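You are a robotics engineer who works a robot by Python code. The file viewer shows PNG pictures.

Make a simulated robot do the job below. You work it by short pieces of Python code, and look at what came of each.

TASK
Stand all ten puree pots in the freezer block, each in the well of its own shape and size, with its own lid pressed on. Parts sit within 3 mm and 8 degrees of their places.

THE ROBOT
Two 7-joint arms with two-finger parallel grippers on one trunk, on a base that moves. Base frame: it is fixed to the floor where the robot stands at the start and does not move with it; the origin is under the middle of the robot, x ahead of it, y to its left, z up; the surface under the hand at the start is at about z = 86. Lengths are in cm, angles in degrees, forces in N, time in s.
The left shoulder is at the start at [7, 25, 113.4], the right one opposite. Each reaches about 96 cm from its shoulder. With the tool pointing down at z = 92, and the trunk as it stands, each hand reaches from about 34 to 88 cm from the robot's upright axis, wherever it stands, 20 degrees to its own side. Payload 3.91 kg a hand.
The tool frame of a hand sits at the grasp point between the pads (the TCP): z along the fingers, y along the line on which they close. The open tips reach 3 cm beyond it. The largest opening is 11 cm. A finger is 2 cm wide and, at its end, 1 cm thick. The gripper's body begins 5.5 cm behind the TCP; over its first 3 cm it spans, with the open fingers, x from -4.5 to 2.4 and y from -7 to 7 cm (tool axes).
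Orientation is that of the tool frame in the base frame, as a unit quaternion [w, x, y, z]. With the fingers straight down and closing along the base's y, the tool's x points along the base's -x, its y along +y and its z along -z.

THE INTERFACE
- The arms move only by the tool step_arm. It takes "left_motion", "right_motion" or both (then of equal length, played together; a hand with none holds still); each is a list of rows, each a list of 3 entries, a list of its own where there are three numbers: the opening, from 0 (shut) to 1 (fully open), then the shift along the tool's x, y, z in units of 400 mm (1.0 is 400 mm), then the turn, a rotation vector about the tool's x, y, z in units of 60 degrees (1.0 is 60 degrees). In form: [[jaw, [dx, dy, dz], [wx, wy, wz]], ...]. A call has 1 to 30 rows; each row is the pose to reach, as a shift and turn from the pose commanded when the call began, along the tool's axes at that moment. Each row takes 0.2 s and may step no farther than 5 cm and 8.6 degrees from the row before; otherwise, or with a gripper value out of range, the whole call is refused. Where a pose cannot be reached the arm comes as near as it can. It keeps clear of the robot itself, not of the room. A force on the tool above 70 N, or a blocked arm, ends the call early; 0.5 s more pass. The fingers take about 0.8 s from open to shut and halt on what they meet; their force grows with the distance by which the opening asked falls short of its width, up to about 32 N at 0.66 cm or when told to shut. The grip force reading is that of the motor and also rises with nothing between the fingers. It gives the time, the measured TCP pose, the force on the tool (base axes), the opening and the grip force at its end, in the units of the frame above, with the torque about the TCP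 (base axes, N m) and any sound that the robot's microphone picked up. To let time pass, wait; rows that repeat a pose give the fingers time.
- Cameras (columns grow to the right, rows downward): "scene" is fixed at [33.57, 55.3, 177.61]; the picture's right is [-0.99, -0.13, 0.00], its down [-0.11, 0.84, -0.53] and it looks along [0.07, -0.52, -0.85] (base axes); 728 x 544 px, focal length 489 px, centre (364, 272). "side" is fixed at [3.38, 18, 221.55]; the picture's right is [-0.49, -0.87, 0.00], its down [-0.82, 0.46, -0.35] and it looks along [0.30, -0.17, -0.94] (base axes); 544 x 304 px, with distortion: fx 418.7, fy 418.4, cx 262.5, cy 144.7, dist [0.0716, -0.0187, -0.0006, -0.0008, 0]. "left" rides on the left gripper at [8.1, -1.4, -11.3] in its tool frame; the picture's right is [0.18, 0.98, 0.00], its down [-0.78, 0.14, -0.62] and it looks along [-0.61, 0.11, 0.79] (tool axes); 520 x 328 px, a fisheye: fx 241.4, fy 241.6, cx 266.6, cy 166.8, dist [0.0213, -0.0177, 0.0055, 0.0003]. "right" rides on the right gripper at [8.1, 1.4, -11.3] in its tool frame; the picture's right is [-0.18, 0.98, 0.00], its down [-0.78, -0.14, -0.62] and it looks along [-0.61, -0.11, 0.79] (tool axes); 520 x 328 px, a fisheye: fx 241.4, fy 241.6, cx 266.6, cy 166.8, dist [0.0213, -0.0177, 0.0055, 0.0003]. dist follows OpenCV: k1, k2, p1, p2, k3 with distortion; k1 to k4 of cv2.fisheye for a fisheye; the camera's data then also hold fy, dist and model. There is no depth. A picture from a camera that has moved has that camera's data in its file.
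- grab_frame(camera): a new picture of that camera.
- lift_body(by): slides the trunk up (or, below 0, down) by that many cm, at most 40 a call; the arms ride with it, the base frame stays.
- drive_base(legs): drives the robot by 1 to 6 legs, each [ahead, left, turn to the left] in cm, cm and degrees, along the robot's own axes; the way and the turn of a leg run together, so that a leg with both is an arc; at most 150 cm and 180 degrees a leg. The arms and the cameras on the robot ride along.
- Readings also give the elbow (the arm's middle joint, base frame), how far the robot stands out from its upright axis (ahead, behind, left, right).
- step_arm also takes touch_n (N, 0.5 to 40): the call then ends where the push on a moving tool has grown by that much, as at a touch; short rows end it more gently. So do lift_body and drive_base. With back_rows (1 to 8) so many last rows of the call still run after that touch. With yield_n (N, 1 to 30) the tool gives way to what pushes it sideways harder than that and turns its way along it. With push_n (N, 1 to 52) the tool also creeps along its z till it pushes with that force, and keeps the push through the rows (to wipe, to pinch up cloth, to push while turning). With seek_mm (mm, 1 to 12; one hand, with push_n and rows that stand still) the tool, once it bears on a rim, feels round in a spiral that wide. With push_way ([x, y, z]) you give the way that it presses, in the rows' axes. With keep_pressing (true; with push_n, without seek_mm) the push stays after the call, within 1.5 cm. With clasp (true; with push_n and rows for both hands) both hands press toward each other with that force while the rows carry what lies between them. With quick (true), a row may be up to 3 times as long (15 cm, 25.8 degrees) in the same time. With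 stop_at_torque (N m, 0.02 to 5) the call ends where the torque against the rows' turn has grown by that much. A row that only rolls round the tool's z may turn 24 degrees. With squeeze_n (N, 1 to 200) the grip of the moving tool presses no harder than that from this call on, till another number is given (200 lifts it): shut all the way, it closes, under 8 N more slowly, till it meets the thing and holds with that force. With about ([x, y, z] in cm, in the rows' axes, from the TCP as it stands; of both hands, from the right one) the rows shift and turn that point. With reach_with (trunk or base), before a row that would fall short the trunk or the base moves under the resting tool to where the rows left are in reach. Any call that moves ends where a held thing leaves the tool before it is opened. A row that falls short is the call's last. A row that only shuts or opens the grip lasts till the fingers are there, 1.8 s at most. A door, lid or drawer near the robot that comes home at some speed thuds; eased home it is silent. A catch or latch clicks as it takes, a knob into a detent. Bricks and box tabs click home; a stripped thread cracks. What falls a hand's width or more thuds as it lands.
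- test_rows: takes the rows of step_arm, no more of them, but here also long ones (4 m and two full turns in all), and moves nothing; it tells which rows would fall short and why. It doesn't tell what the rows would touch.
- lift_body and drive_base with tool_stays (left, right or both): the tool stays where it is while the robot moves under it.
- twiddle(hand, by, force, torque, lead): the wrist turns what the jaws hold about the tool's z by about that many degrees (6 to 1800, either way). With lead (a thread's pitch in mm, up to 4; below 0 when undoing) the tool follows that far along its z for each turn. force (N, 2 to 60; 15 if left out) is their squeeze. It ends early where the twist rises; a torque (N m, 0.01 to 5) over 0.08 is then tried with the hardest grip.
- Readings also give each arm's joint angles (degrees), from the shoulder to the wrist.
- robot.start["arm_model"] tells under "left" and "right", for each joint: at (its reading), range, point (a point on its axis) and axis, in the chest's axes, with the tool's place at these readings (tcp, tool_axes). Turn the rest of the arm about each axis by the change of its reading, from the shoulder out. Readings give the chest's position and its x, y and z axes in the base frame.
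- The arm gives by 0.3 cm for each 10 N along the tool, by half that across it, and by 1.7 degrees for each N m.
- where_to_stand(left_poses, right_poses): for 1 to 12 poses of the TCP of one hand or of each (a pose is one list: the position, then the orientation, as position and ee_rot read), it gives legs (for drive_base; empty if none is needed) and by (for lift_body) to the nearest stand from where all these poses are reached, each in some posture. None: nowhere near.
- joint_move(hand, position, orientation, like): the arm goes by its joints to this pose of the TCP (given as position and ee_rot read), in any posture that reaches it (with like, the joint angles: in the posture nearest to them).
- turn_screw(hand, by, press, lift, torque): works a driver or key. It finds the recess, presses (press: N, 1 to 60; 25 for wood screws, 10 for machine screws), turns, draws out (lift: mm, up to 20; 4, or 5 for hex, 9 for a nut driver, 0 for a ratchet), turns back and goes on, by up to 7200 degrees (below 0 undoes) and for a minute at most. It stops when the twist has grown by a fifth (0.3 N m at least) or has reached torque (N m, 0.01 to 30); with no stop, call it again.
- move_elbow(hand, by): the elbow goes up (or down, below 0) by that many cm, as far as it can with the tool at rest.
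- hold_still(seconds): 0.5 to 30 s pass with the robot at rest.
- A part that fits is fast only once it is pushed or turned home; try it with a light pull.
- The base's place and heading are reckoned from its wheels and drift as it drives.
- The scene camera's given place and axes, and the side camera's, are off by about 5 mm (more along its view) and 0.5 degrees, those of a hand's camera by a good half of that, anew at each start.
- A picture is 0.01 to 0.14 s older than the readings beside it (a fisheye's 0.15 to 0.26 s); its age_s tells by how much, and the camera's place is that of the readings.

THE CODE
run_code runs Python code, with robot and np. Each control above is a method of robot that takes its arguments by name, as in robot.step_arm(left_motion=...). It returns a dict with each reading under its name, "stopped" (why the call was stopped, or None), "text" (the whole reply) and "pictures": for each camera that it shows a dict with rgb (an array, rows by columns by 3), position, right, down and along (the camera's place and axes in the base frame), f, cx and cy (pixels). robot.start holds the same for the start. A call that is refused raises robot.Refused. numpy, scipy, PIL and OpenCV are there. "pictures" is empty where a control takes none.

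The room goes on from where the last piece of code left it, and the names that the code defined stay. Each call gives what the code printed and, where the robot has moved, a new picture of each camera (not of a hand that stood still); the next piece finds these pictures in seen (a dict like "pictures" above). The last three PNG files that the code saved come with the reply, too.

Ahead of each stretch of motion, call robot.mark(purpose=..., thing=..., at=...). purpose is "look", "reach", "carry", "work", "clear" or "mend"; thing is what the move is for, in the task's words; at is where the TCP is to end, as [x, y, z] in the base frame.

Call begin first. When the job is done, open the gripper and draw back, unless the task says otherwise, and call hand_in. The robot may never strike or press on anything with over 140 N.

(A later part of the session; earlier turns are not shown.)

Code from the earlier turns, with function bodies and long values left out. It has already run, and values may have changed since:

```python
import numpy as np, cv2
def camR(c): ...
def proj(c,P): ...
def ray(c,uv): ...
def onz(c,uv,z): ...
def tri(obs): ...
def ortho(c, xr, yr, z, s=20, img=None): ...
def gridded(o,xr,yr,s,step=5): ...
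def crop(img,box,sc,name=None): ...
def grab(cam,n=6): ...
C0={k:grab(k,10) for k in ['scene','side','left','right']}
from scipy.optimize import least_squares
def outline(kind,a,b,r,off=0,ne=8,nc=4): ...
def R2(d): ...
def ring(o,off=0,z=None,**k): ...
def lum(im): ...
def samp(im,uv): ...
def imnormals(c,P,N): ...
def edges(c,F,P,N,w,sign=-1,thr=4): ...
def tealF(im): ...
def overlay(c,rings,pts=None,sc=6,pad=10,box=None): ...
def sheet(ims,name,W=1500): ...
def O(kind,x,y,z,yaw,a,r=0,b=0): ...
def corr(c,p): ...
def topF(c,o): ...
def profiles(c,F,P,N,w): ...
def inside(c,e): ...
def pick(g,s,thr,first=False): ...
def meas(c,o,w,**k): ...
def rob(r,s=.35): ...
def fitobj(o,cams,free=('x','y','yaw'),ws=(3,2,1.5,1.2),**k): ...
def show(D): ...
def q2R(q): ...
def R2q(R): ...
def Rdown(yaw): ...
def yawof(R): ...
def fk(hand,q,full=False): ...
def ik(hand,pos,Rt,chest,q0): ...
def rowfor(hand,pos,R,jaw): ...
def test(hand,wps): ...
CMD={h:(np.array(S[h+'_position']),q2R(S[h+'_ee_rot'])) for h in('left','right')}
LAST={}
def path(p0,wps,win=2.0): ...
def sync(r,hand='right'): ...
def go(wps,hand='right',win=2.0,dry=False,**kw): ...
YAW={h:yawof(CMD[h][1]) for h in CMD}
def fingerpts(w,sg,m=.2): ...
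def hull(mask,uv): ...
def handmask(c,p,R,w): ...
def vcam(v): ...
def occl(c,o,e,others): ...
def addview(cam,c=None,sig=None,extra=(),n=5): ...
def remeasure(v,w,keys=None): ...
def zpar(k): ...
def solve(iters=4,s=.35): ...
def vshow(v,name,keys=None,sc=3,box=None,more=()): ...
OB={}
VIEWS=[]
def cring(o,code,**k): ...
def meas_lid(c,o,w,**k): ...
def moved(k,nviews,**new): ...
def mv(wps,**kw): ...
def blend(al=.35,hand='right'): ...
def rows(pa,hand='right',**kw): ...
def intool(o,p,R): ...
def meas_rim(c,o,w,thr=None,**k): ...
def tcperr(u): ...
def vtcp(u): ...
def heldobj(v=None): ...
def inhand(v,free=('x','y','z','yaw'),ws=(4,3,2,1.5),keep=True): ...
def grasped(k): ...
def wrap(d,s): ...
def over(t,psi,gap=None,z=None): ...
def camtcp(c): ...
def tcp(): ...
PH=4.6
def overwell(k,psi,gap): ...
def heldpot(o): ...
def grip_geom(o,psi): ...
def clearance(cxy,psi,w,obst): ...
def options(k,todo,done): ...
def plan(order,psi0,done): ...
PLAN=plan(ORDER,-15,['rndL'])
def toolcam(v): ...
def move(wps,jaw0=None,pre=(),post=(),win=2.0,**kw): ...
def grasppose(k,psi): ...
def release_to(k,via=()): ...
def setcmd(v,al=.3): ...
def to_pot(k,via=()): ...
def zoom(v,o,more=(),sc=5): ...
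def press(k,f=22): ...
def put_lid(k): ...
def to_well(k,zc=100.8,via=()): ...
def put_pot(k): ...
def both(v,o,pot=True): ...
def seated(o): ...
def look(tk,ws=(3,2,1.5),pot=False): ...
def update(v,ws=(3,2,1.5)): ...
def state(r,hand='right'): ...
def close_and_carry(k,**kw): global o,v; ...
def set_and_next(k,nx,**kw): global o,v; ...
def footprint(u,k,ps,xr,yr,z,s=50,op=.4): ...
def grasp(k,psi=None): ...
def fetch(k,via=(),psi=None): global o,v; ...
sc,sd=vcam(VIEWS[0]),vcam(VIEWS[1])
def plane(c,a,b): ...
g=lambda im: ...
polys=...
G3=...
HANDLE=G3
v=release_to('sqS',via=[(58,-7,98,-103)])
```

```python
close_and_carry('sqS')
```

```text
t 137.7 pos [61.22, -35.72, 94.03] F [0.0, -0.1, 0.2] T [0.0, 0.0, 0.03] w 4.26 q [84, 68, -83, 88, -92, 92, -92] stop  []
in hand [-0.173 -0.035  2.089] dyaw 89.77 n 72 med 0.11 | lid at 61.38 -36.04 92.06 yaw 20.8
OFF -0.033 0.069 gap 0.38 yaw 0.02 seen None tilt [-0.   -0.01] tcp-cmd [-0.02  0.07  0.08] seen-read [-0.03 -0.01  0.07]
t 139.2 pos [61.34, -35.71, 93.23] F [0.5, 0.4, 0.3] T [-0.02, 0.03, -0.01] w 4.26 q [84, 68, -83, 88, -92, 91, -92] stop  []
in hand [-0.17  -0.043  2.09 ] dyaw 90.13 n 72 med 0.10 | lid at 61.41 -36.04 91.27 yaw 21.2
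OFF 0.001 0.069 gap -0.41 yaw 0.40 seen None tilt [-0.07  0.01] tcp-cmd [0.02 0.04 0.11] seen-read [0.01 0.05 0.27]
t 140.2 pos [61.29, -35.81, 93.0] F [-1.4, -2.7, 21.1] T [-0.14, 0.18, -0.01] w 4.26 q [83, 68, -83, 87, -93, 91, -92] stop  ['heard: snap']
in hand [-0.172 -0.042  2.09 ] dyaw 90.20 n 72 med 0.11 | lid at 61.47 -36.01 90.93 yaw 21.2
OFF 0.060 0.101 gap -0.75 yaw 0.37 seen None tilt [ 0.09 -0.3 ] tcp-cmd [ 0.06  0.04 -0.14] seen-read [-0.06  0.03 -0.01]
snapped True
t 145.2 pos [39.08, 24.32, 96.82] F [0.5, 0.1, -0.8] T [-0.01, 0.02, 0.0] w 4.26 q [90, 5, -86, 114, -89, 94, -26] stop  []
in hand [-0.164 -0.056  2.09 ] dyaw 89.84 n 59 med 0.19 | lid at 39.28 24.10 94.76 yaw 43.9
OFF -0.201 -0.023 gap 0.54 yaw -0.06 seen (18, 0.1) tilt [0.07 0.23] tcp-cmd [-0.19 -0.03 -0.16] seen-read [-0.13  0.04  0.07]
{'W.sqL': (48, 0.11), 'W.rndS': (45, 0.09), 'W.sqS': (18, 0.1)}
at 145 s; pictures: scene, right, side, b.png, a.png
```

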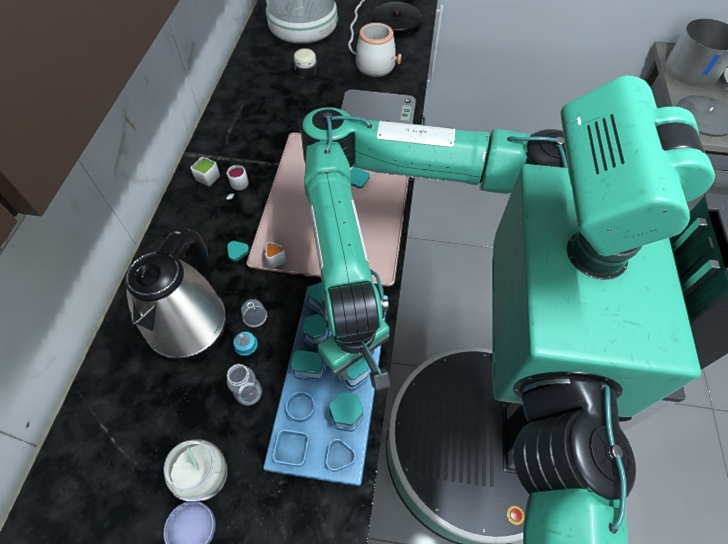

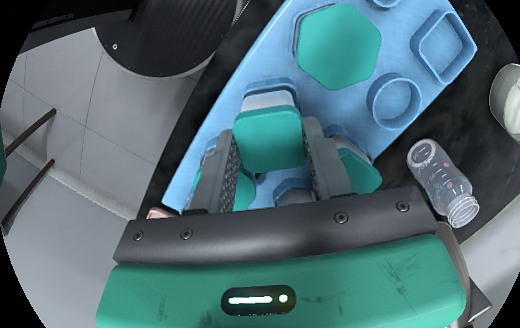

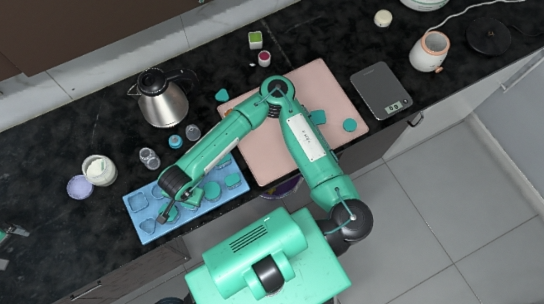

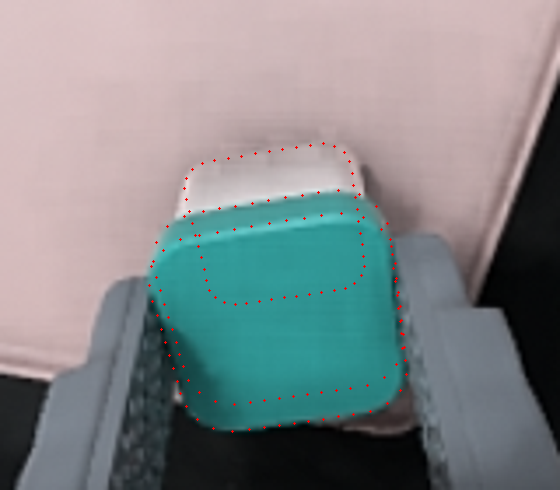

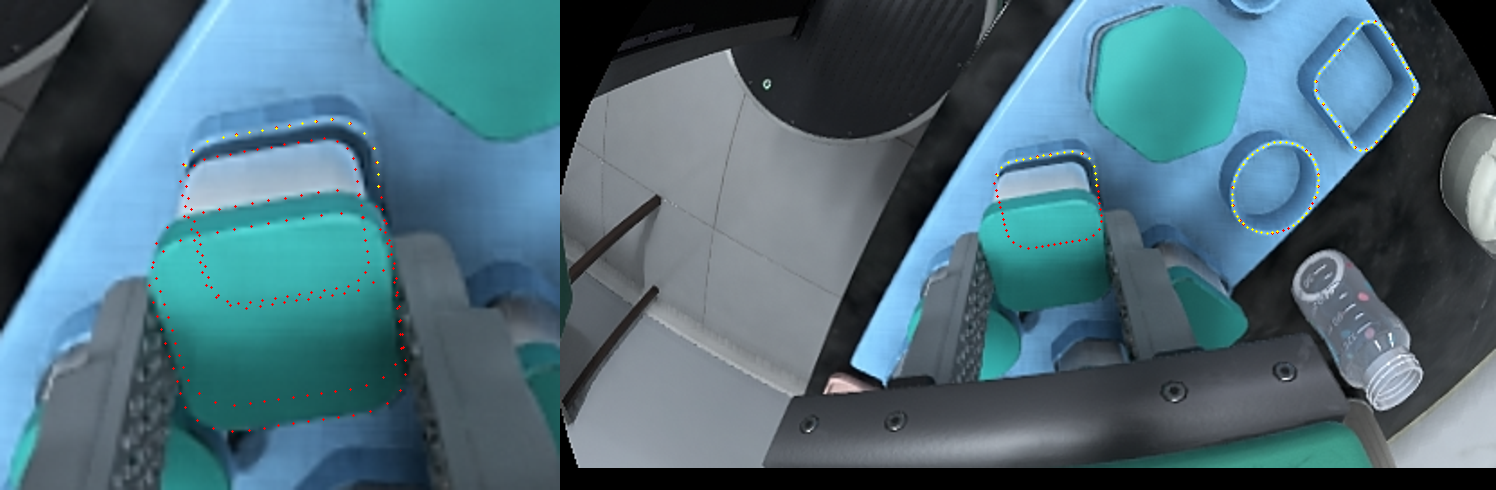

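```python
open('job.py','a').write('''
def put_pot(k):
    T=overwell(k,YAW['right'],0); g0=CMD['right'][0][2]-T[2]
    r=rows([(T[0],T[1],T[2]+g,T[3],0) for g in [g0*.75,g0*.3,-.25,-.7,-1.1,-1.35,-1.5,-1.62,-1.74,-1.86,-1.98,-2.1]],touch_n=4)
    v,o=look('W.'+k,(3,1.5),pot=True); print('floor %.2f'%(o['z']-PH)); return v,o
''')
exec(open('job.py').read())
set_and_next('sqS','rndS',via=[(41,-10,98,-36)])
```

```text
t 147.9 pos [39.47, 24.34, 94.71] F [0.0, 0.2, -0.6] T [0.0, 0.02, -0.04] w 4.26 q [88, 6, -88, 114, -91, 92, -26] stop stopped in row 11 (right hand): the force on the tool changed by as mu []
in hand [-0.159 -0.05   2.09 ] dyaw 89.87 n 64 med 0.19 | lid at 39.55 24.15 92.61 yaw 43.9
OFF 0.064 0.003 gap -1.61 yaw -0.07 seen (27, 0.12) tilt [-0.05  0.21] tcp-cmd [0.07 0.01 0.49] seen-read [-0.05 -0.15 -0.06]
floor 88.01
t 148.5 pos [39.34, 24.5, 94.68] F [0.4, -0.8, -0.6] T [0.01, 0.01, -0.01] w 5.22 q [88, 5, -88, 113, -91, 92, -26] stop  []
t 152.8 pos [38.28, -35.73, 94.17] F [0.4, -0.6, 0.2] T [0.02, 0.02, -0.01] w 5.81 q [79, 100, -80, 125, -89, 88, -125] stop  []
{'L.sqL': (65, 0.11), 'L.rndS': (54, 0.09)}
rndS x=38.33 y=-35.74 z=87.33 yaw=0.00 a=2.37 b=0.00 r=0.00 h=0.91
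at 153 s; pictures: scene, right, side, a.png, b.png
```

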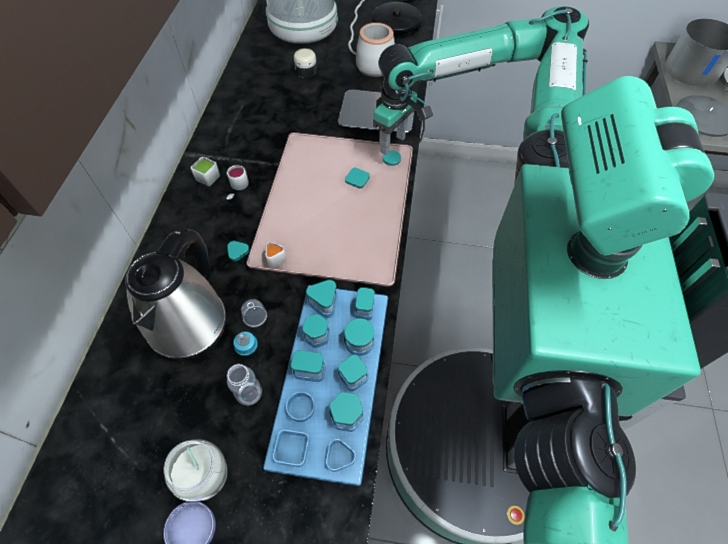

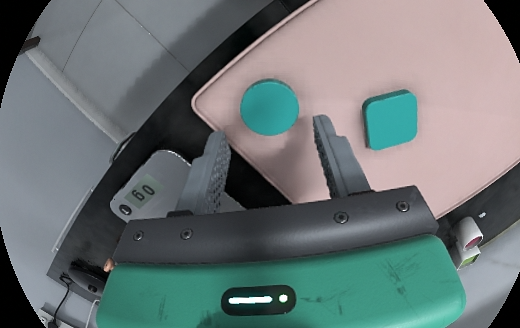

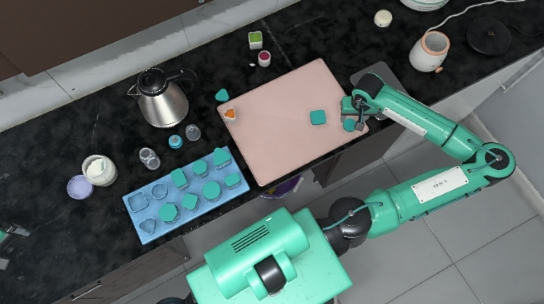

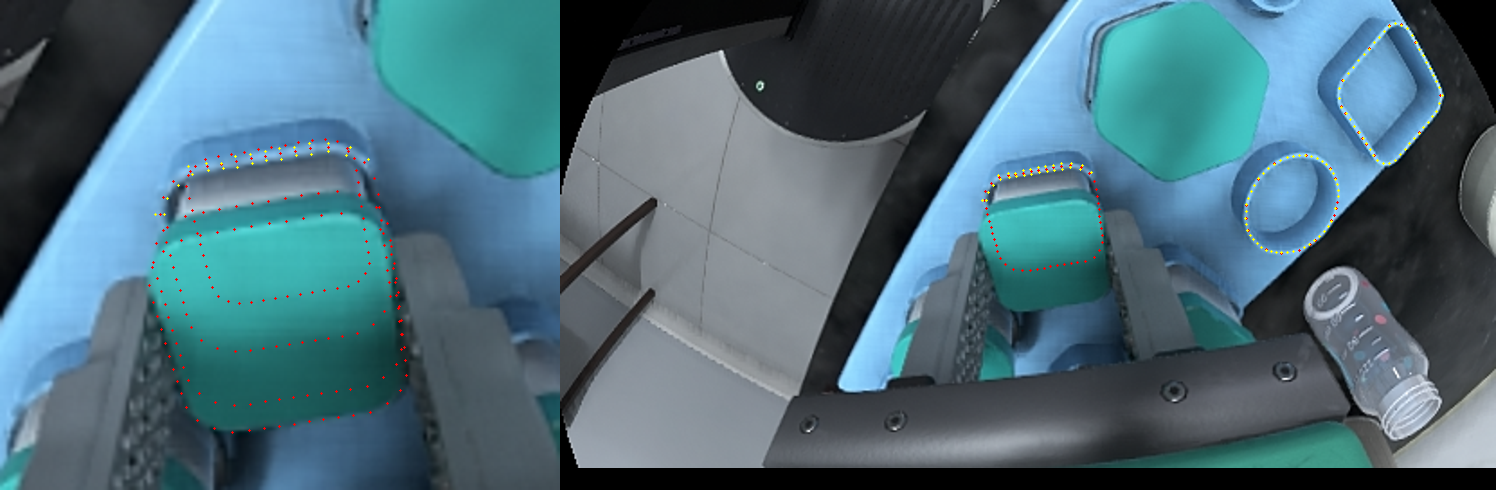

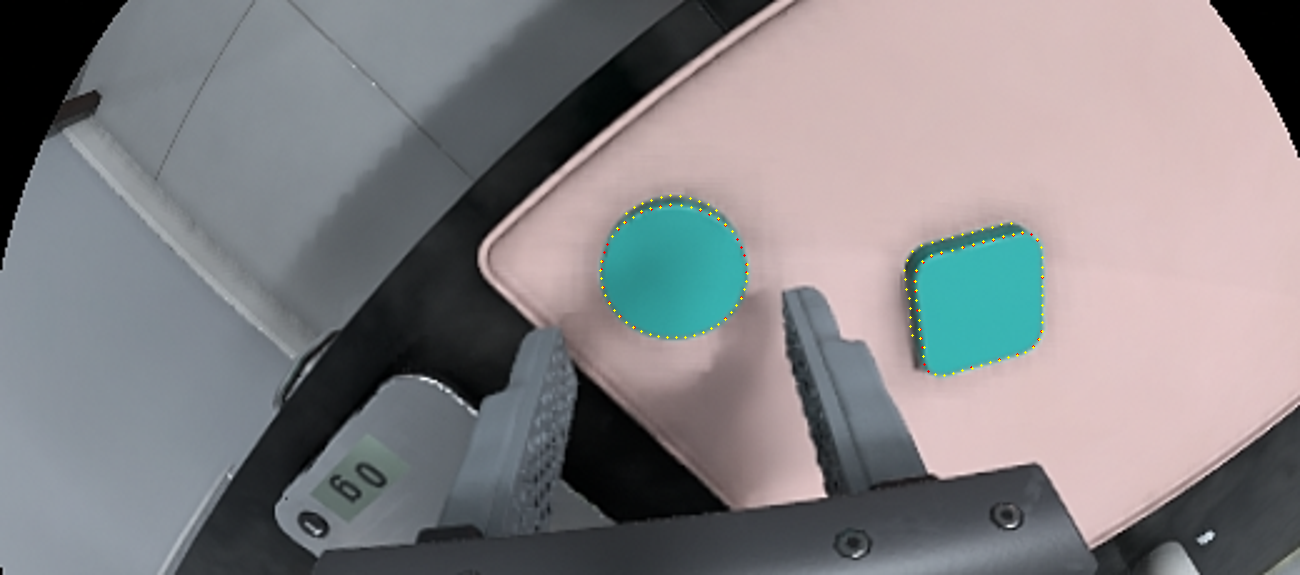

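```python
PLAN['rndS']=(-30,-65,-45)
fetch('rndS')
```

```text
t 154.8 pos [38.24, -35.65, 89.56] F [-0.1, -0.8, -0.9] T [0.02, 0.02, 0.0] w 4.67 q [75, 100, -84, 125, -93, 81, -124] stop  []
in hand [-0.012 -0.043  2.038] dyaw 29.93 n 90 med 0.16 | lid at 38.26 -35.73 87.49 yaw -0.0
in hand [-0.104 -0.059  2.186] dyaw 29.93 n 89 med 0.11 | lid at 38.33 -35.79 87.34 yaw -0.0
width model 4.73 tcp [ 38.28 -35.69  89.53] {'L.sqL': (63, 0.16)}
t 158.3 pos [75.05, -22.18, 96.77] F [-0.5, 0.1, -0.8] T [0.03, 0.01, 0.01] w 4.67 q [87, 41, -81, 65, -95, 96, -92] stop  []
in hand [-0.122 -0.068  2.187] dyaw 29.93 n 80 med 0.14 | lid at 75.05 -22.32 94.69 yaw -35.0
OFF -0.062 -0.015 gap 3.41 yaw 0.00 seen (21, 0.15) tilt [-0.01 -0.02] tcp-cmd [-0.06  0.    0.21] seen-read [0.01 0.05 0.16]
{'L.sqL': (61, 0.08), 'P.sqL': (23, 0.14), 'P.rndS': (21, 0.15)}
at 158 s; pictures: scene, right, side, b.png, a.png
```

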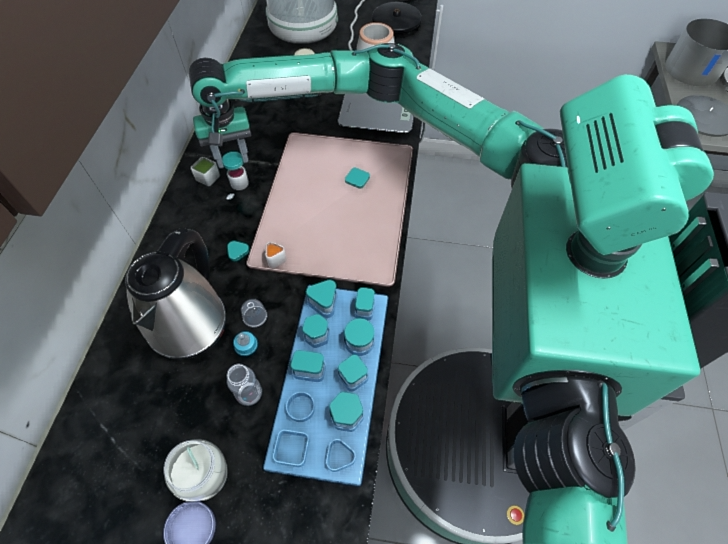

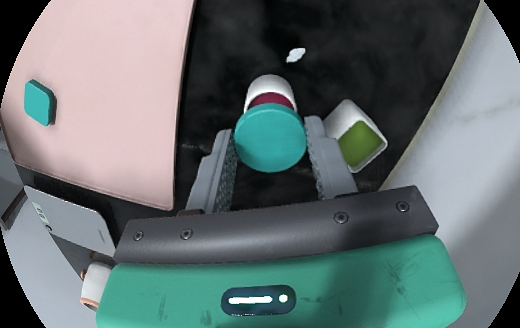

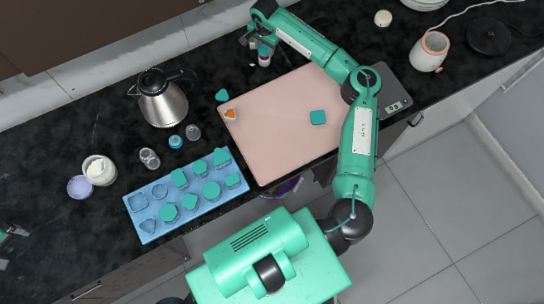

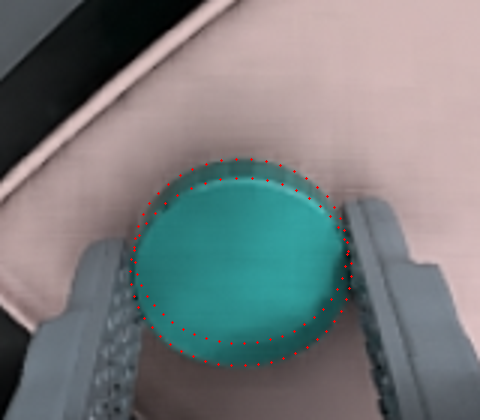

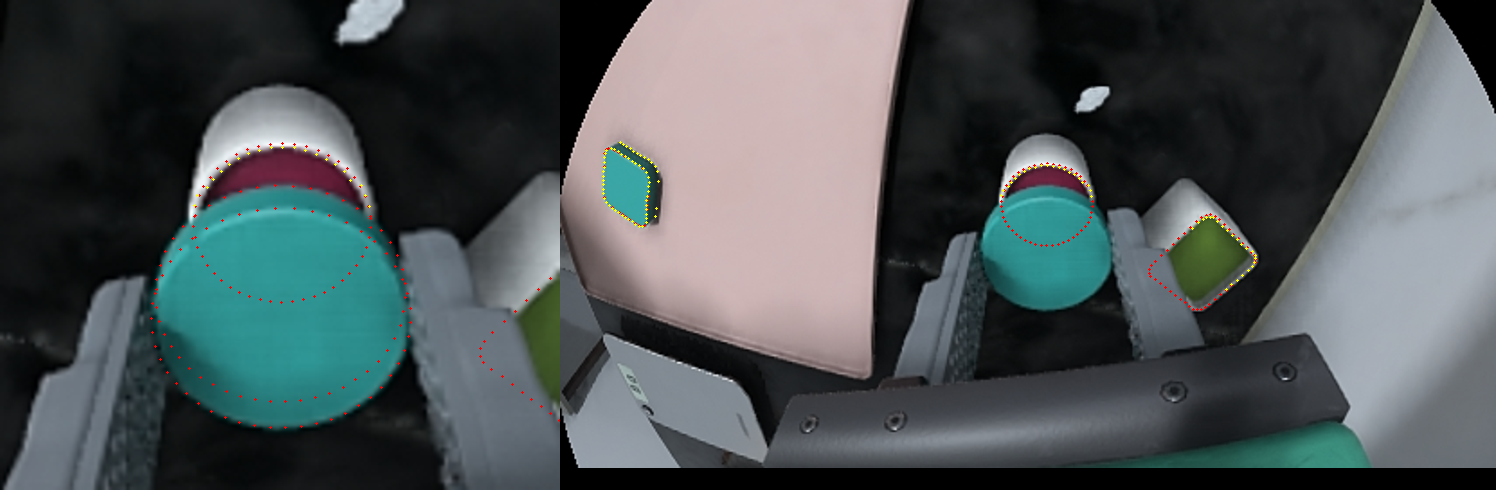

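```python
close_and_carry('rndS',via=[(53,3,100.8,-55)])
```

```text
t 159.5 pos [74.97, -22.19, 93.8] F [0.1, 0.4, -0.4] T [0.01, 0.01, -0.01] w 4.67 q [86, 41, -84, 65, -94, 92, -92] stop  []
in hand [-0.124 -0.053  2.187] dyaw 29.93 n 85 med 0.11 | lid at 75.19 -22.29 91.79 yaw -34.9
OFF 0.080 0.020 gap 0.50 yaw 0.00 seen None tilt [-0.02  0.09] tcp-cmd [0.07 0.01 0.2 ] seen-read [0.03 0.11 0.09]
t 161.0 pos [74.93, -22.18, 92.85] F [0.5, 0.9, 0.2] T [-0.03, 0.0, 0.0] w 4.67 q [86, 42, -84, 65, -94, 92, -92] stop  []
in hand [-0.125 -0.056  2.187] dyaw 29.93 n 86 med 0.17 | lid at 75.03 -22.28 90.93 yaw -34.9
OFF -0.074 0.037 gap -0.36 yaw 0.00 seen None tilt [-0.04 -0.18] tcp-cmd [-0.1   0.04  0.16] seen-read [0.05 0.01 0.17]
t 162.0 pos [74.91, -22.17, 92.64] F [-1.3, -1.2, 21.6] T [-0.04, 0.19, -0.03] w 4.67 q [85, 41, -84, 64, -95, 91, -92] stop  ['heard: snap']
in hand [-0.128 -0.052  2.187] dyaw 29.93 n 86 med 0.12 | lid at 75.06 -22.27 90.58 yaw -34.9
OFF -0.050 0.037 gap -0.71 yaw 0.00 seen None tilt [ 0.14 -0.07] tcp-cmd [ 0.01 -0.   -0.13] seen-read [-0.04 -0.05  0.13]
snapped True
t 167.0 pos [48.17, 31.7, 96.89] F [-0.3, 0.2, 0.0] T [-0.04, -0.02, 0.0] w 4.67 q [89, -3, -86, 91, -91, 94, -41] stop  []
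in hand [-0.092 -0.035  2.187] dyaw 29.93 n 90 med 0.28 | lid at 48.25 31.54 94.68 yaw -15.3
OFF 0.027 0.093 gap 0.47 yaw 0.00 seen (20, 0.14) tilt [-0.25  0.11] tcp-cmd [ 0.05  0.08 -0.23] seen-read [-0.1   0.08 -0.02]
{'W.sqL': (56, 0.08), 'W.rndS': (20, 0.14)}
at 167 s; pictures: scene, right, side, b.png, a.png
```

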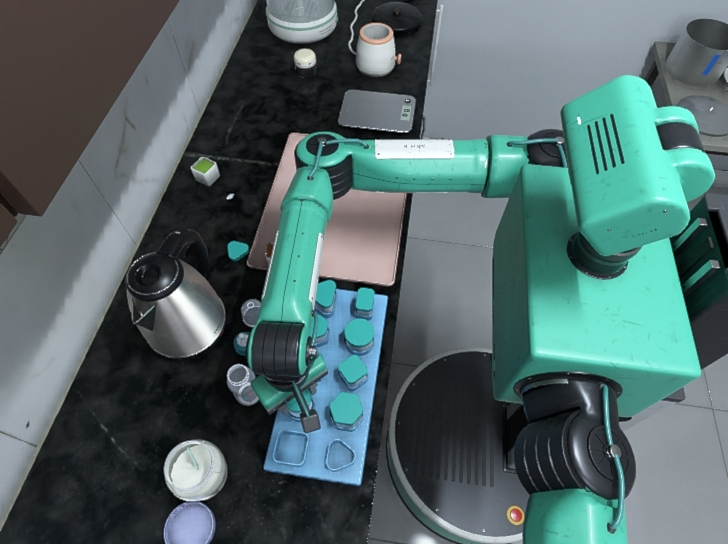

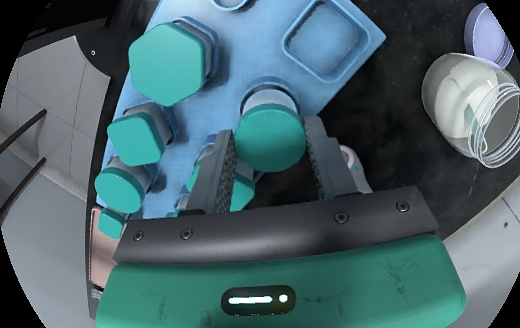

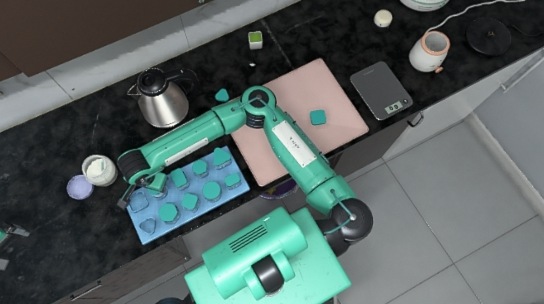

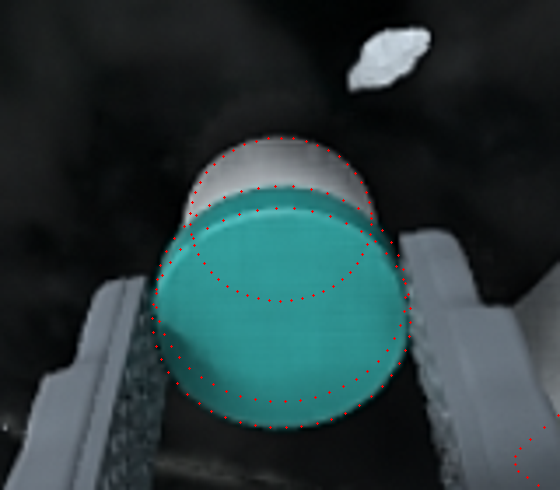

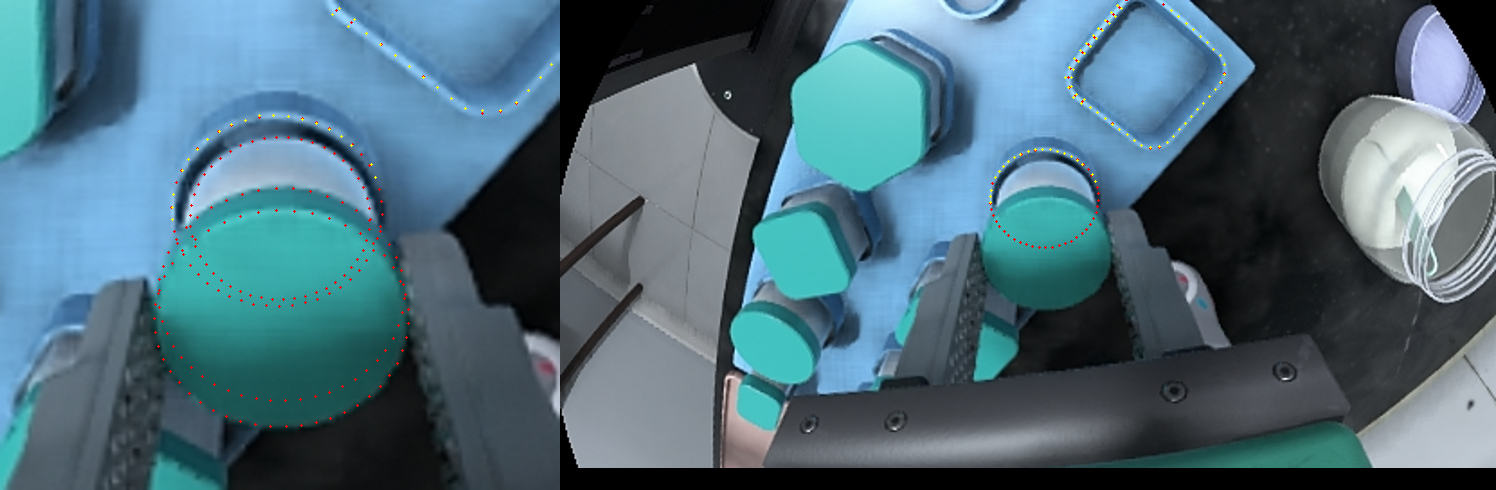

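```python
set_and_next('rndS','sqL')
tc=toolcam(v)
for uv in [(98,300),(466,290),(113,258),(445,228),(122,220),(418,186)]:
    d=ray(tc,uv)[0]; print(uv,[(tc['position']+d*(x-tc['position'][0])/d[0]).round(1) for x in(2.4,1.6)])
```

```text
t 169.3 pos [48.19, 31.55, 94.79] F [-0.3, 0.5, 0.0] T [0.0, 0.01, 0.03] w 4.67 q [88, -3, -87, 91, -92, 93, -40] stop stopped in row 9 (right hand): the force on the tool changed by as muc []
in hand [-0.097 -0.022  2.187] dyaw 29.93 n 88 med 0.34 | lid at 48.26 31.46 92.62 yaw -15.4
OFF 0.031 -0.000 gap -1.59 yaw 0.00 seen (38, 0.17) tilt [0.26 0.05] tcp-cmd [0.02 0.   0.51] seen-read [-0.02 -0.04  0.09]
floor 88.02
t 169.9 pos [48.22, 31.53, 94.79] F [0.0, -1.0, -0.2] T [0.02, 0.0, -0.03] w 5.57 q [88, -3, -87, 91, -92, 93, -41] stop  []
t 174.0 pos [45.78, -27.63, 94.44] F [-0.4, -0.2, -0.4] T [-0.02, 0.01, 0.01] w 6.15 q [81, 83, -81, 122, -91, 91, -121] stop  []
{'L.sqL': (58, 0.1)}
sqL x=46.13 y=-27.66 z=87.33 yaw=-20.60 a=2.56 b=0.00 r=0.96 h=0.91
(98, 300) [array([ 2.4, -5.3, -9.3]), array([ 1.6, -6.2, -9. ])]
(466, 290) [array([ 2.4,  5.3, -9.7]), array([ 1.6,  5.9, -9.6])]
(113, 258) [array([ 2.4, -5.3, -7.6]), array([ 1.6, -6.2, -7.1])]
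(445, 228) [array([ 2.4,  5.6, -7.7]), array([ 1.6,  6.1, -7.2])]
(122, 220) [array([ 2.4, -5.8, -5.7]), array([ 1.6, -6.7, -5. ])]
(418, 186) [array([ 2.4,  5.5, -5.8]), array([ 1.6,  6. , -5.1])]
at 174 s; pictures: scene, right, side, a.png, b.png
```

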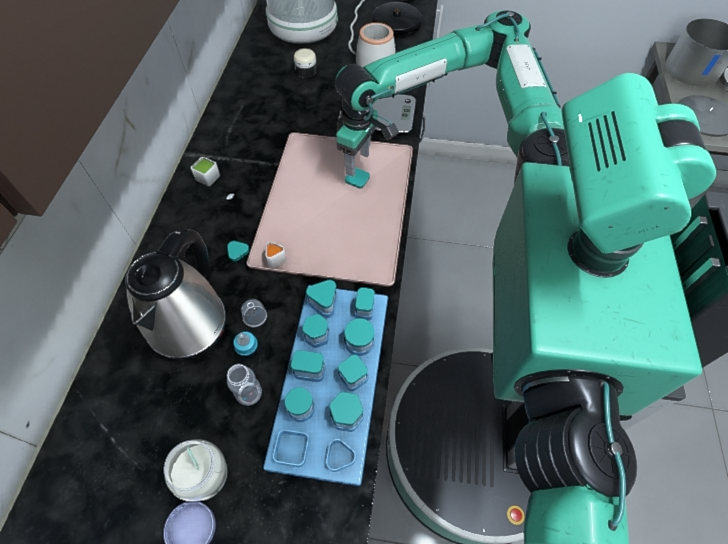

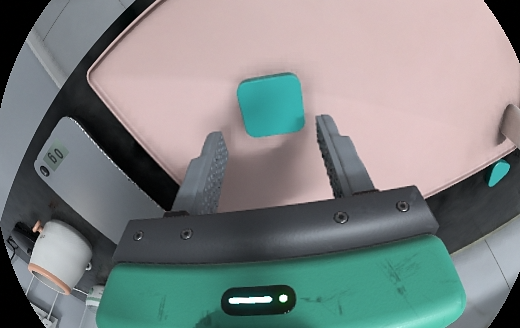

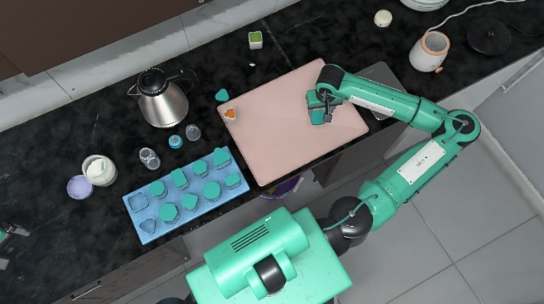

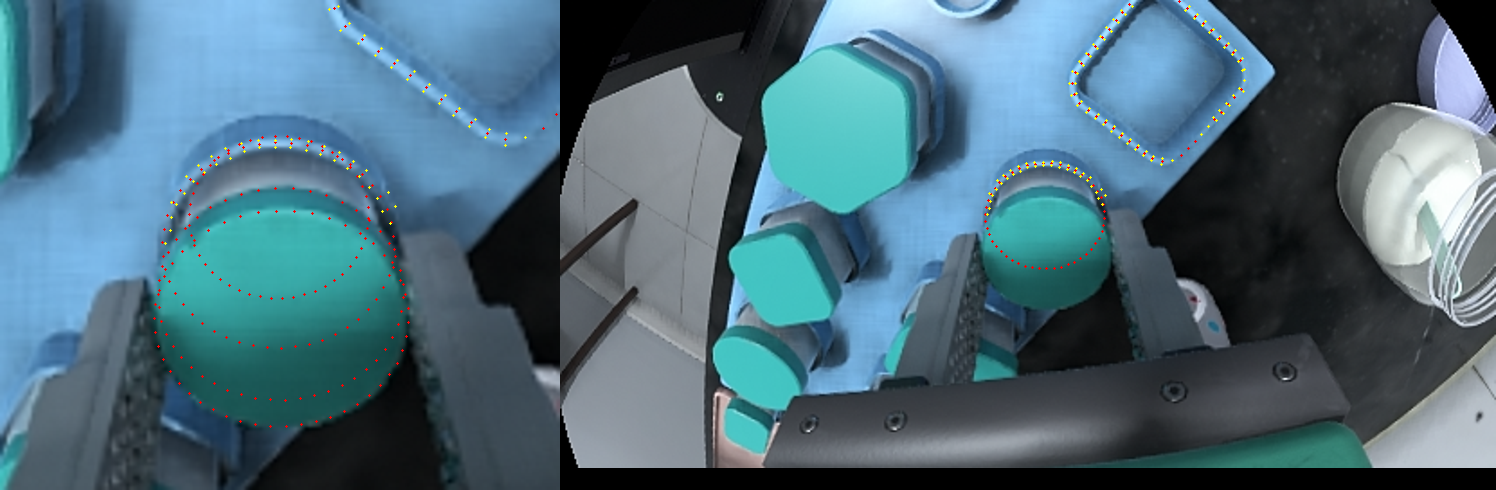

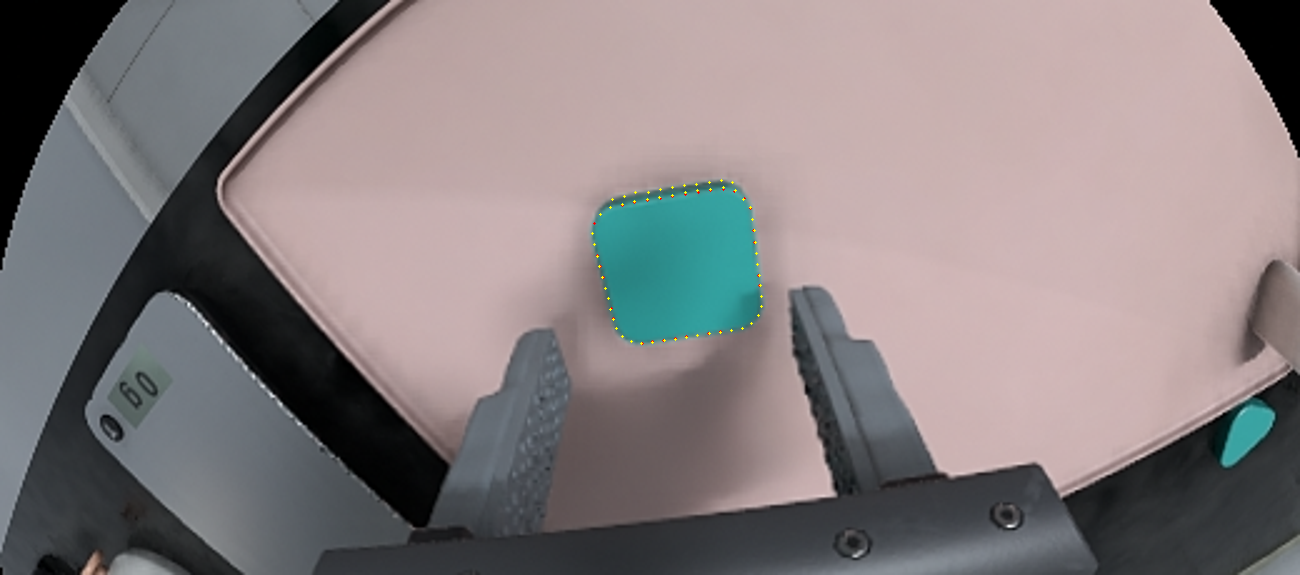

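```python
_rim0=meas_rim; _cring0=cring
def cring(o,code,**k):
    if code==2: return ring(o,o['t']/2,z=o['z']-4.36,**k)
    return _cring0(o,code,**k)
def meas_rim(c,o,w,**k):
    out=_rim0(c,o,w,**k)
    if o.get('bot'):
        P,N=cring(o,2,**k); uv,n,s,pr,g=profiles(c,lum(c['rgb'].astype(np.float32)),P,N,w)
        side=((uv-proj(c,P+[0,0,1.]))*n).sum(1); d,ok,st=pick(-g,s,6); e=uv+d[:,None]*n
        out.append((2,e,n,ok&inside(c,e)&(side>.2)))
    return out
OB['P.sqL']['bot']=1
print(test('right',[(46,-27.6,97,-20.6),(83.5,-23.2,98,-22.6),(83.5,-23.2,92,-22.6),(83.5,-23.2,100,-22.6),(53,0,100.8,-12),(48.3,38.8,100.8,-1),(48.3,38.8,94.5,-1)]))
fetch('sqL'); print(LAST['stands out'])
```

```text
every row is in reach
t 176.3 pos [46.13, -27.64, 89.67] F [0.7, -0.3, 0.1] T [-0.01, 0.0, -0.02] w 5.09 q [76, 82, -83, 121, -96, 85, -120] stop  []
in hand [-0.016 -0.028  1.957] dyaw -0.04 n 82 med 0.10 | lid at 46.05 -27.59 87.46 yaw -20.6
in hand [-0.087 -0.04   2.071] dyaw -0.01 n 83 med 0.11 | lid at 46.11 -27.63 87.35 yaw -20.6
width model 5.13 tcp [ 46.05 -27.56  89.42] {}
t 180.4 pos [83.49, -23.11, 96.58] F [0.1, 0.2, 0.5] T [-0.02, 0.02, 0.02] w 5.09 q [90, 24, -83, 28, -96, 93, -153] stop  []
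in hand [-0.109 -0.053  2.071] dyaw 0.11 n 73 med 0.16 | lid at 83.74 -23.24 94.38 yaw -22.3
OFF 0.161 0.019 gap 3.09 yaw 0.08 seen (33, 0.16) tilt [-0.05 -0.17] tcp-cmd [ 0.15  0.03 -0.11] seen-read [ 0.06  0.17 -0.21]
{'P.sqL': (33, 0.16)}
[86.6, 29.0, 71.5, 45.9]
at 180 s; pictures: scene, right, side, b.png, a.png
```

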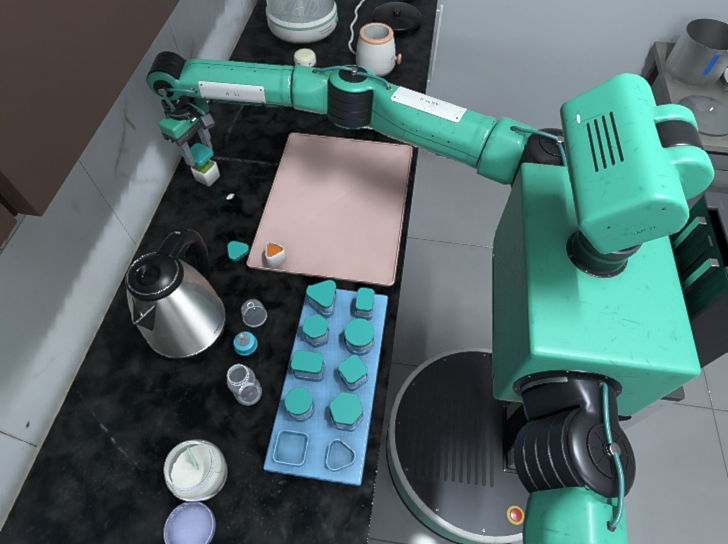

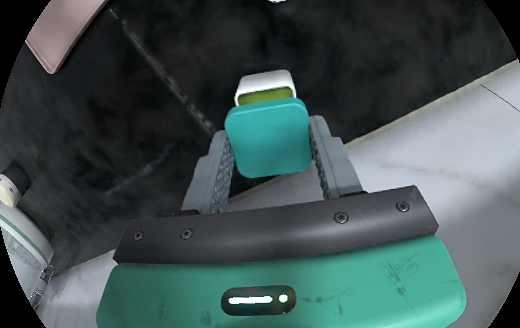

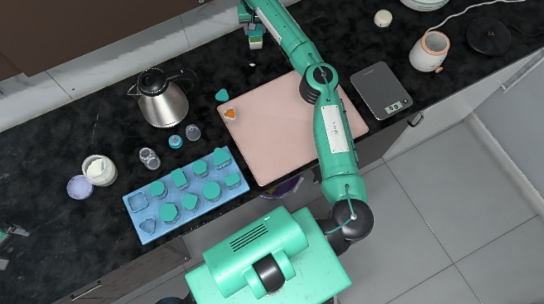

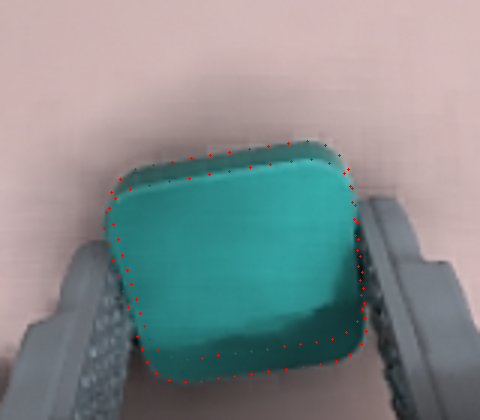

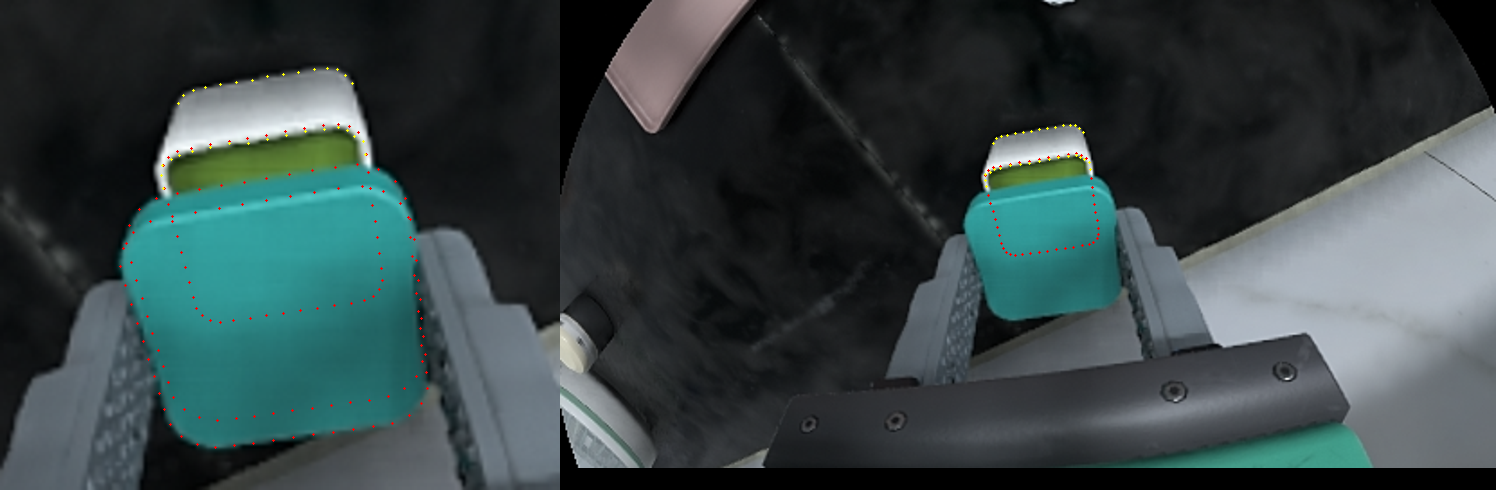

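```python
data=[]
for u in VIEWS[:-1]:
    if u['cam']!='right': continue
    for k in('P.sqL','P.rndS'):
        if k in u['obs'] and len(u['obs'])>=3:
            o_=dict(OB[k],bot=1); c=vcam(u); dist=np.linalg.norm(c['position']-[o_['x'],o_['y'],o_['z']])
            if dist>27: continue
            m=meas_rim(c,o_,2)[-1]; ok=m[3]&~occl(c,o_,m[1],u['extra'])
            if ok.sum()>5:
                rr=((proj(c,cring(o_,2)[0])-m[1])*m[2]).sum(1)[ok]; print(k,round(dist),ok.sum(),np.median(rr).round(2)); data.append((c,o_,m,ok))
def f(p): return rob(np.concatenate([((proj(c,ring(o_,p[0],z=o_['z']-p[1])[0])-m[1])*m[2]).sum(1)[ok] for c,o_,m,ok in data]))
s=least_squares(f,[.08,4.36]); print(s.x); BOT=s.x
def cring(o,code,**k):
    if code==2: return ring(o,BOT[0],z=o['z']-BOT[1],**k)
    return _cring0(o,code,**k)
for sz in(.4,.1):
    v['sz']=sz; update(v,(2,1.5)); o=inhand(v,('x','y','yaw','a')); t=OB['P.sqL']; print(o['x']-t['x'],o['y']-t['y'],o['z']-o['h']-t['z'],(vtcp(v)[0]-v['p']).round(2),v['res'])
setcmd(v,0)
```

```text
P.rndS 26 8 0.45
P.rndS 25 22 0.9
P.rndS 25 22 0.85
P.rndS 25 22 0.95
P.sqL 24 23 0.8
P.rndS 24 10 0.55
P.rndS 22 12 0.7
P.rndS 22 13 1.0
P.rndS 21 12 1.0
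P.sqL 23 18 -0.0
P.rndS 19 19 -0.1
[0.11028549 4.15158036]
in hand [-0.109 -0.052  2.071] dyaw 0.08 n 73 med 0.18 | lid at 83.75 -23.24 94.39 yaw -22.4
0.16580667218306644 0.017969606030035834 3.099382002248035 [ 0.07  0.17 -0.2 ] {'P.sqL': (33, 0.12)}
in hand [-0.108 -0.052  2.072] dyaw 0.06 n 73 med 0.18 | lid at 83.72 -23.22 94.50 yaw -22.4
0.13733525032535 0.03655903366091451 3.2095699844889083 [ 0.05  0.18 -0.09] {'P.sqL': (33, 0.13)}
at 180 s; pictures: none, as the robot has not moved
```

```python
BOT=[.08,4.36]
close_and_carry('sqL',via=[(54,2,100.8,-12)])
```

```text
t 181.7 pos [83.22, -23.37, 93.55] F [-0.2, -0.4, -0.3] T [0.0, 0.0, -0.04] w 5.09 q [88, 24, -83, 30, -96, 91, -152] stop  []
in hand [-0.105 -0.05   2.071] dyaw -0.10 n 77 med 0.10 | lid at 83.52 -23.36 91.18 yaw -22.5
OFF -0.077 -0.105 gap -0.11 yaw -0.11 seen (14, 0.09) tilt [-0.08 -0.05] tcp-cmd [-0.06 -0.11 -0.41] seen-read [-0.04  0.01 -0.37]
t 183.3 pos [83.46, -23.13, 92.79] F [0.7, 0.1, -0.5] T [0.02, -0.01, 0.01] w 5.09 q [87, 24, -83, 29, -96, 90, -153] stop  []
in hand [-0.106 -0.049  2.071] dyaw -0.11 n 76 med 0.12 | lid at 83.56 -23.33 90.61 yaw -22.6
OFF -0.028 -0.076 gap -0.69 yaw -0.15 seen None tilt [ 0.02 -0.07] tcp-cmd [-0.   -0.04 -0.16] seen-read [ 0. -0.  0.]
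t 184.3 pos [83.37, -23.08, 92.68] F [0.5, -1.0, 20.7] T [-0.06, 0.14, -0.04] w 5.09 q [87, 23, -83, 28, -96, 90, -153] stop  ['heard: snap']
in hand [-0.11  -0.049  2.071] dyaw -0.09 n 78 med 0.13 | lid at 83.61 -23.29 90.58 yaw -22.6
OFF 0.019 -0.028 gap -0.71 yaw -0.13 seen None tilt [ 0.2  -0.25] tcp-cmd [ 0.04  0.06 -0.08] seen-read [-0.  0.  0.]
snapped True
t 190.3 pos [48.07, 38.83, 96.72] F [-0.1, -0.4, -0.4] T [0.01, -0.02, 0.01] w 5.09 q [89, -14, -86, 78, -92, 94, -87] stop  []
in hand [-0.086 -0.038  2.071] dyaw 0.02 n 79 med 0.36 | lid at 48.08 38.80 94.64 yaw -0.6
OFF -0.263 -0.046 gap 0.42 yaw 0.17 seen (14, 0.17) tilt [-0.11  0.14] tcp-cmd [-0.25 -0.05 -0.27] seen-read [-0.12  0.01 -0.03]
{'W.sqL': (14, 0.17), 'W.triS': (47, 0.12)}
at 190 s; pictures: scene, right, side, b.png, a.png
```

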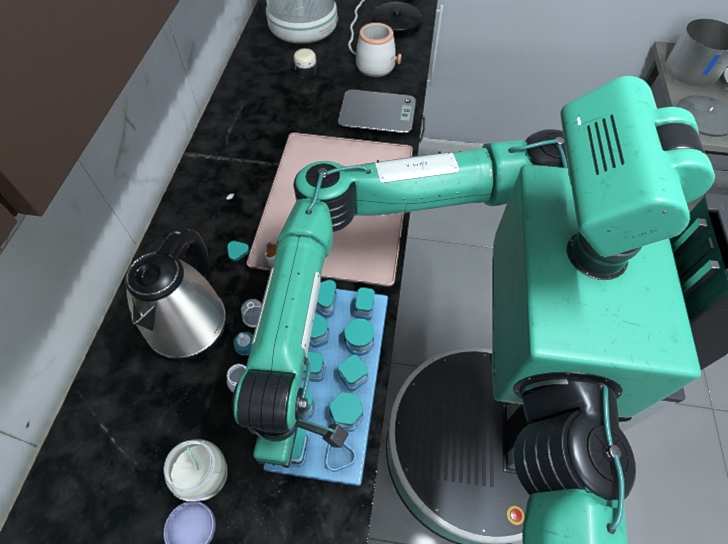

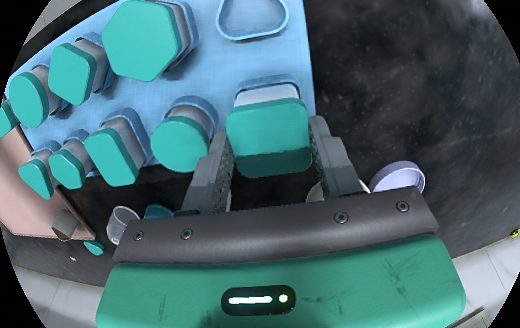

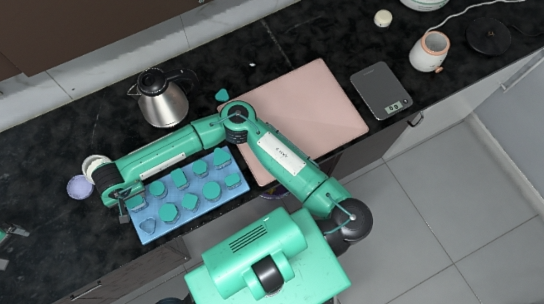

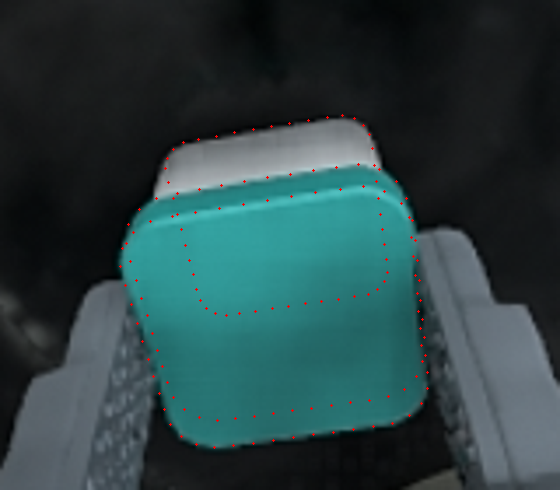

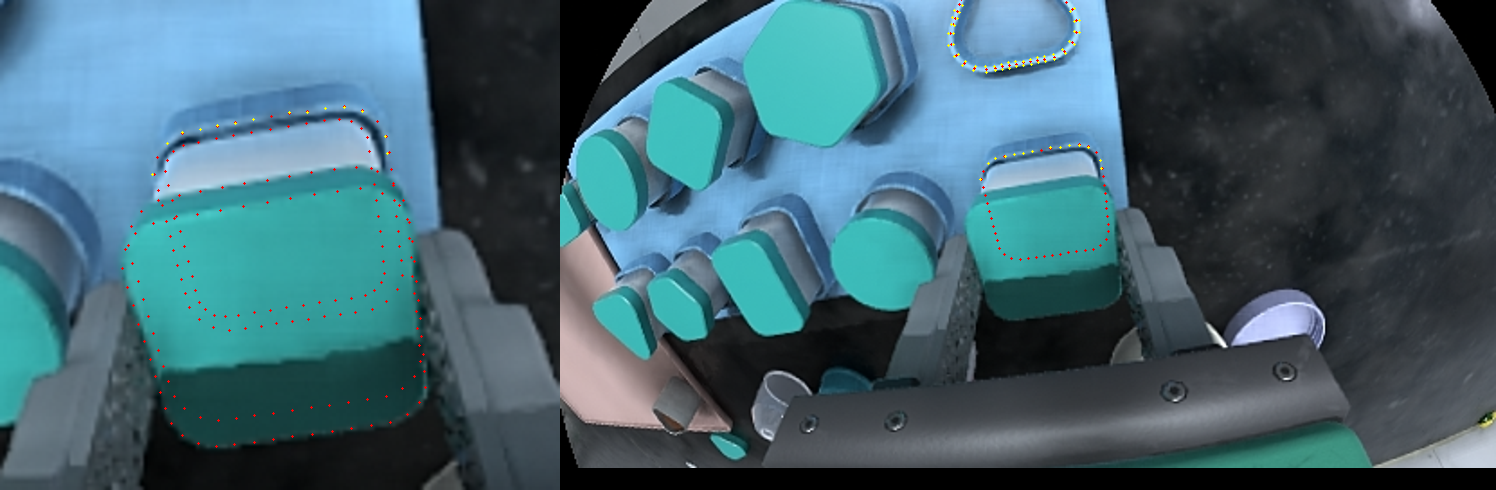

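```python
v,o=put_pot('sqL'); both(v,o); print(seated(o))
def handclear(p,psi,w):
    Q=(HANDLE-p)@Rdown(psi); out=[]
    for lo,hi in [((-4.5,-max(6.4,w/2+1.6),-13),(2.4,max(6.4,w/2+1.6),-5.5)),((-1.3,-w/2-1.7,-5.5),(1.3,w/2+1.7,3)),((-5,-5,-25),(5,5,-13)),((5.5,-1,-14),(10.5,4,-9))]:
        out.append(np.linalg.norm(np.maximum(np.maximum(np.array(lo)-Q,Q-np.array(hi)),0),axis=1).min())
    return np.round(out,1)
G,w=grasppose('triS',-8.5); u_=Rdown(G[3])[:,1]; print(G,w)
for s_ in(0,1,2,2.5,3): print(s_,handclear(G[:3]-s_*u_,G[3],min(11,w+2*s_+.6)))
uu=[u for u in VIEWS if 'L.triS' in u['obs'] and u['cam']=='right']
sheet([footprint(C_,'triS',-8.5,(63,77),(-12,4),86.9,40) for C_ in (VIEWS[0],uu[-2])],'b.png')
```

```text
t 193.0 pos [48.22, 38.86, 94.69] F [-0.5, -0.2, 0.0] T [-0.02, 0.03, -0.01] w 5.09 q [88, -14, -87, 78, -93, 92, -88] stop stopped in row 11 (right hand): the force on the tool changed by as mu []
in hand [-0.086 -0.021  2.072] dyaw -0.06 n 77 med 0.37 | lid at 48.44 38.86 92.63 yaw -0.7
OFF 0.089 0.005 gap -1.59 yaw 0.14 seen (30, 0.17) tilt [-0.11  0.22] tcp-cmd [ 0.1  -0.01  0.51] seen-read [-0.06  0.06 -0.05]
floor 88.03
True
[70.12115472 -2.02628524 89.13382715 -8.78267249] 4.539919291056748
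0 [0.  2.1 1.5 6.6]
1 [0.2 2.1 2.4 7.3]
2 [1.2 2.1 3.4 8. ]
2.5 [1.5 2.1 3.9 8.4]
3 [1.5 2.2 4.4 8.7]
at 193 s; pictures: scene, right, side, a.png, b.png
```

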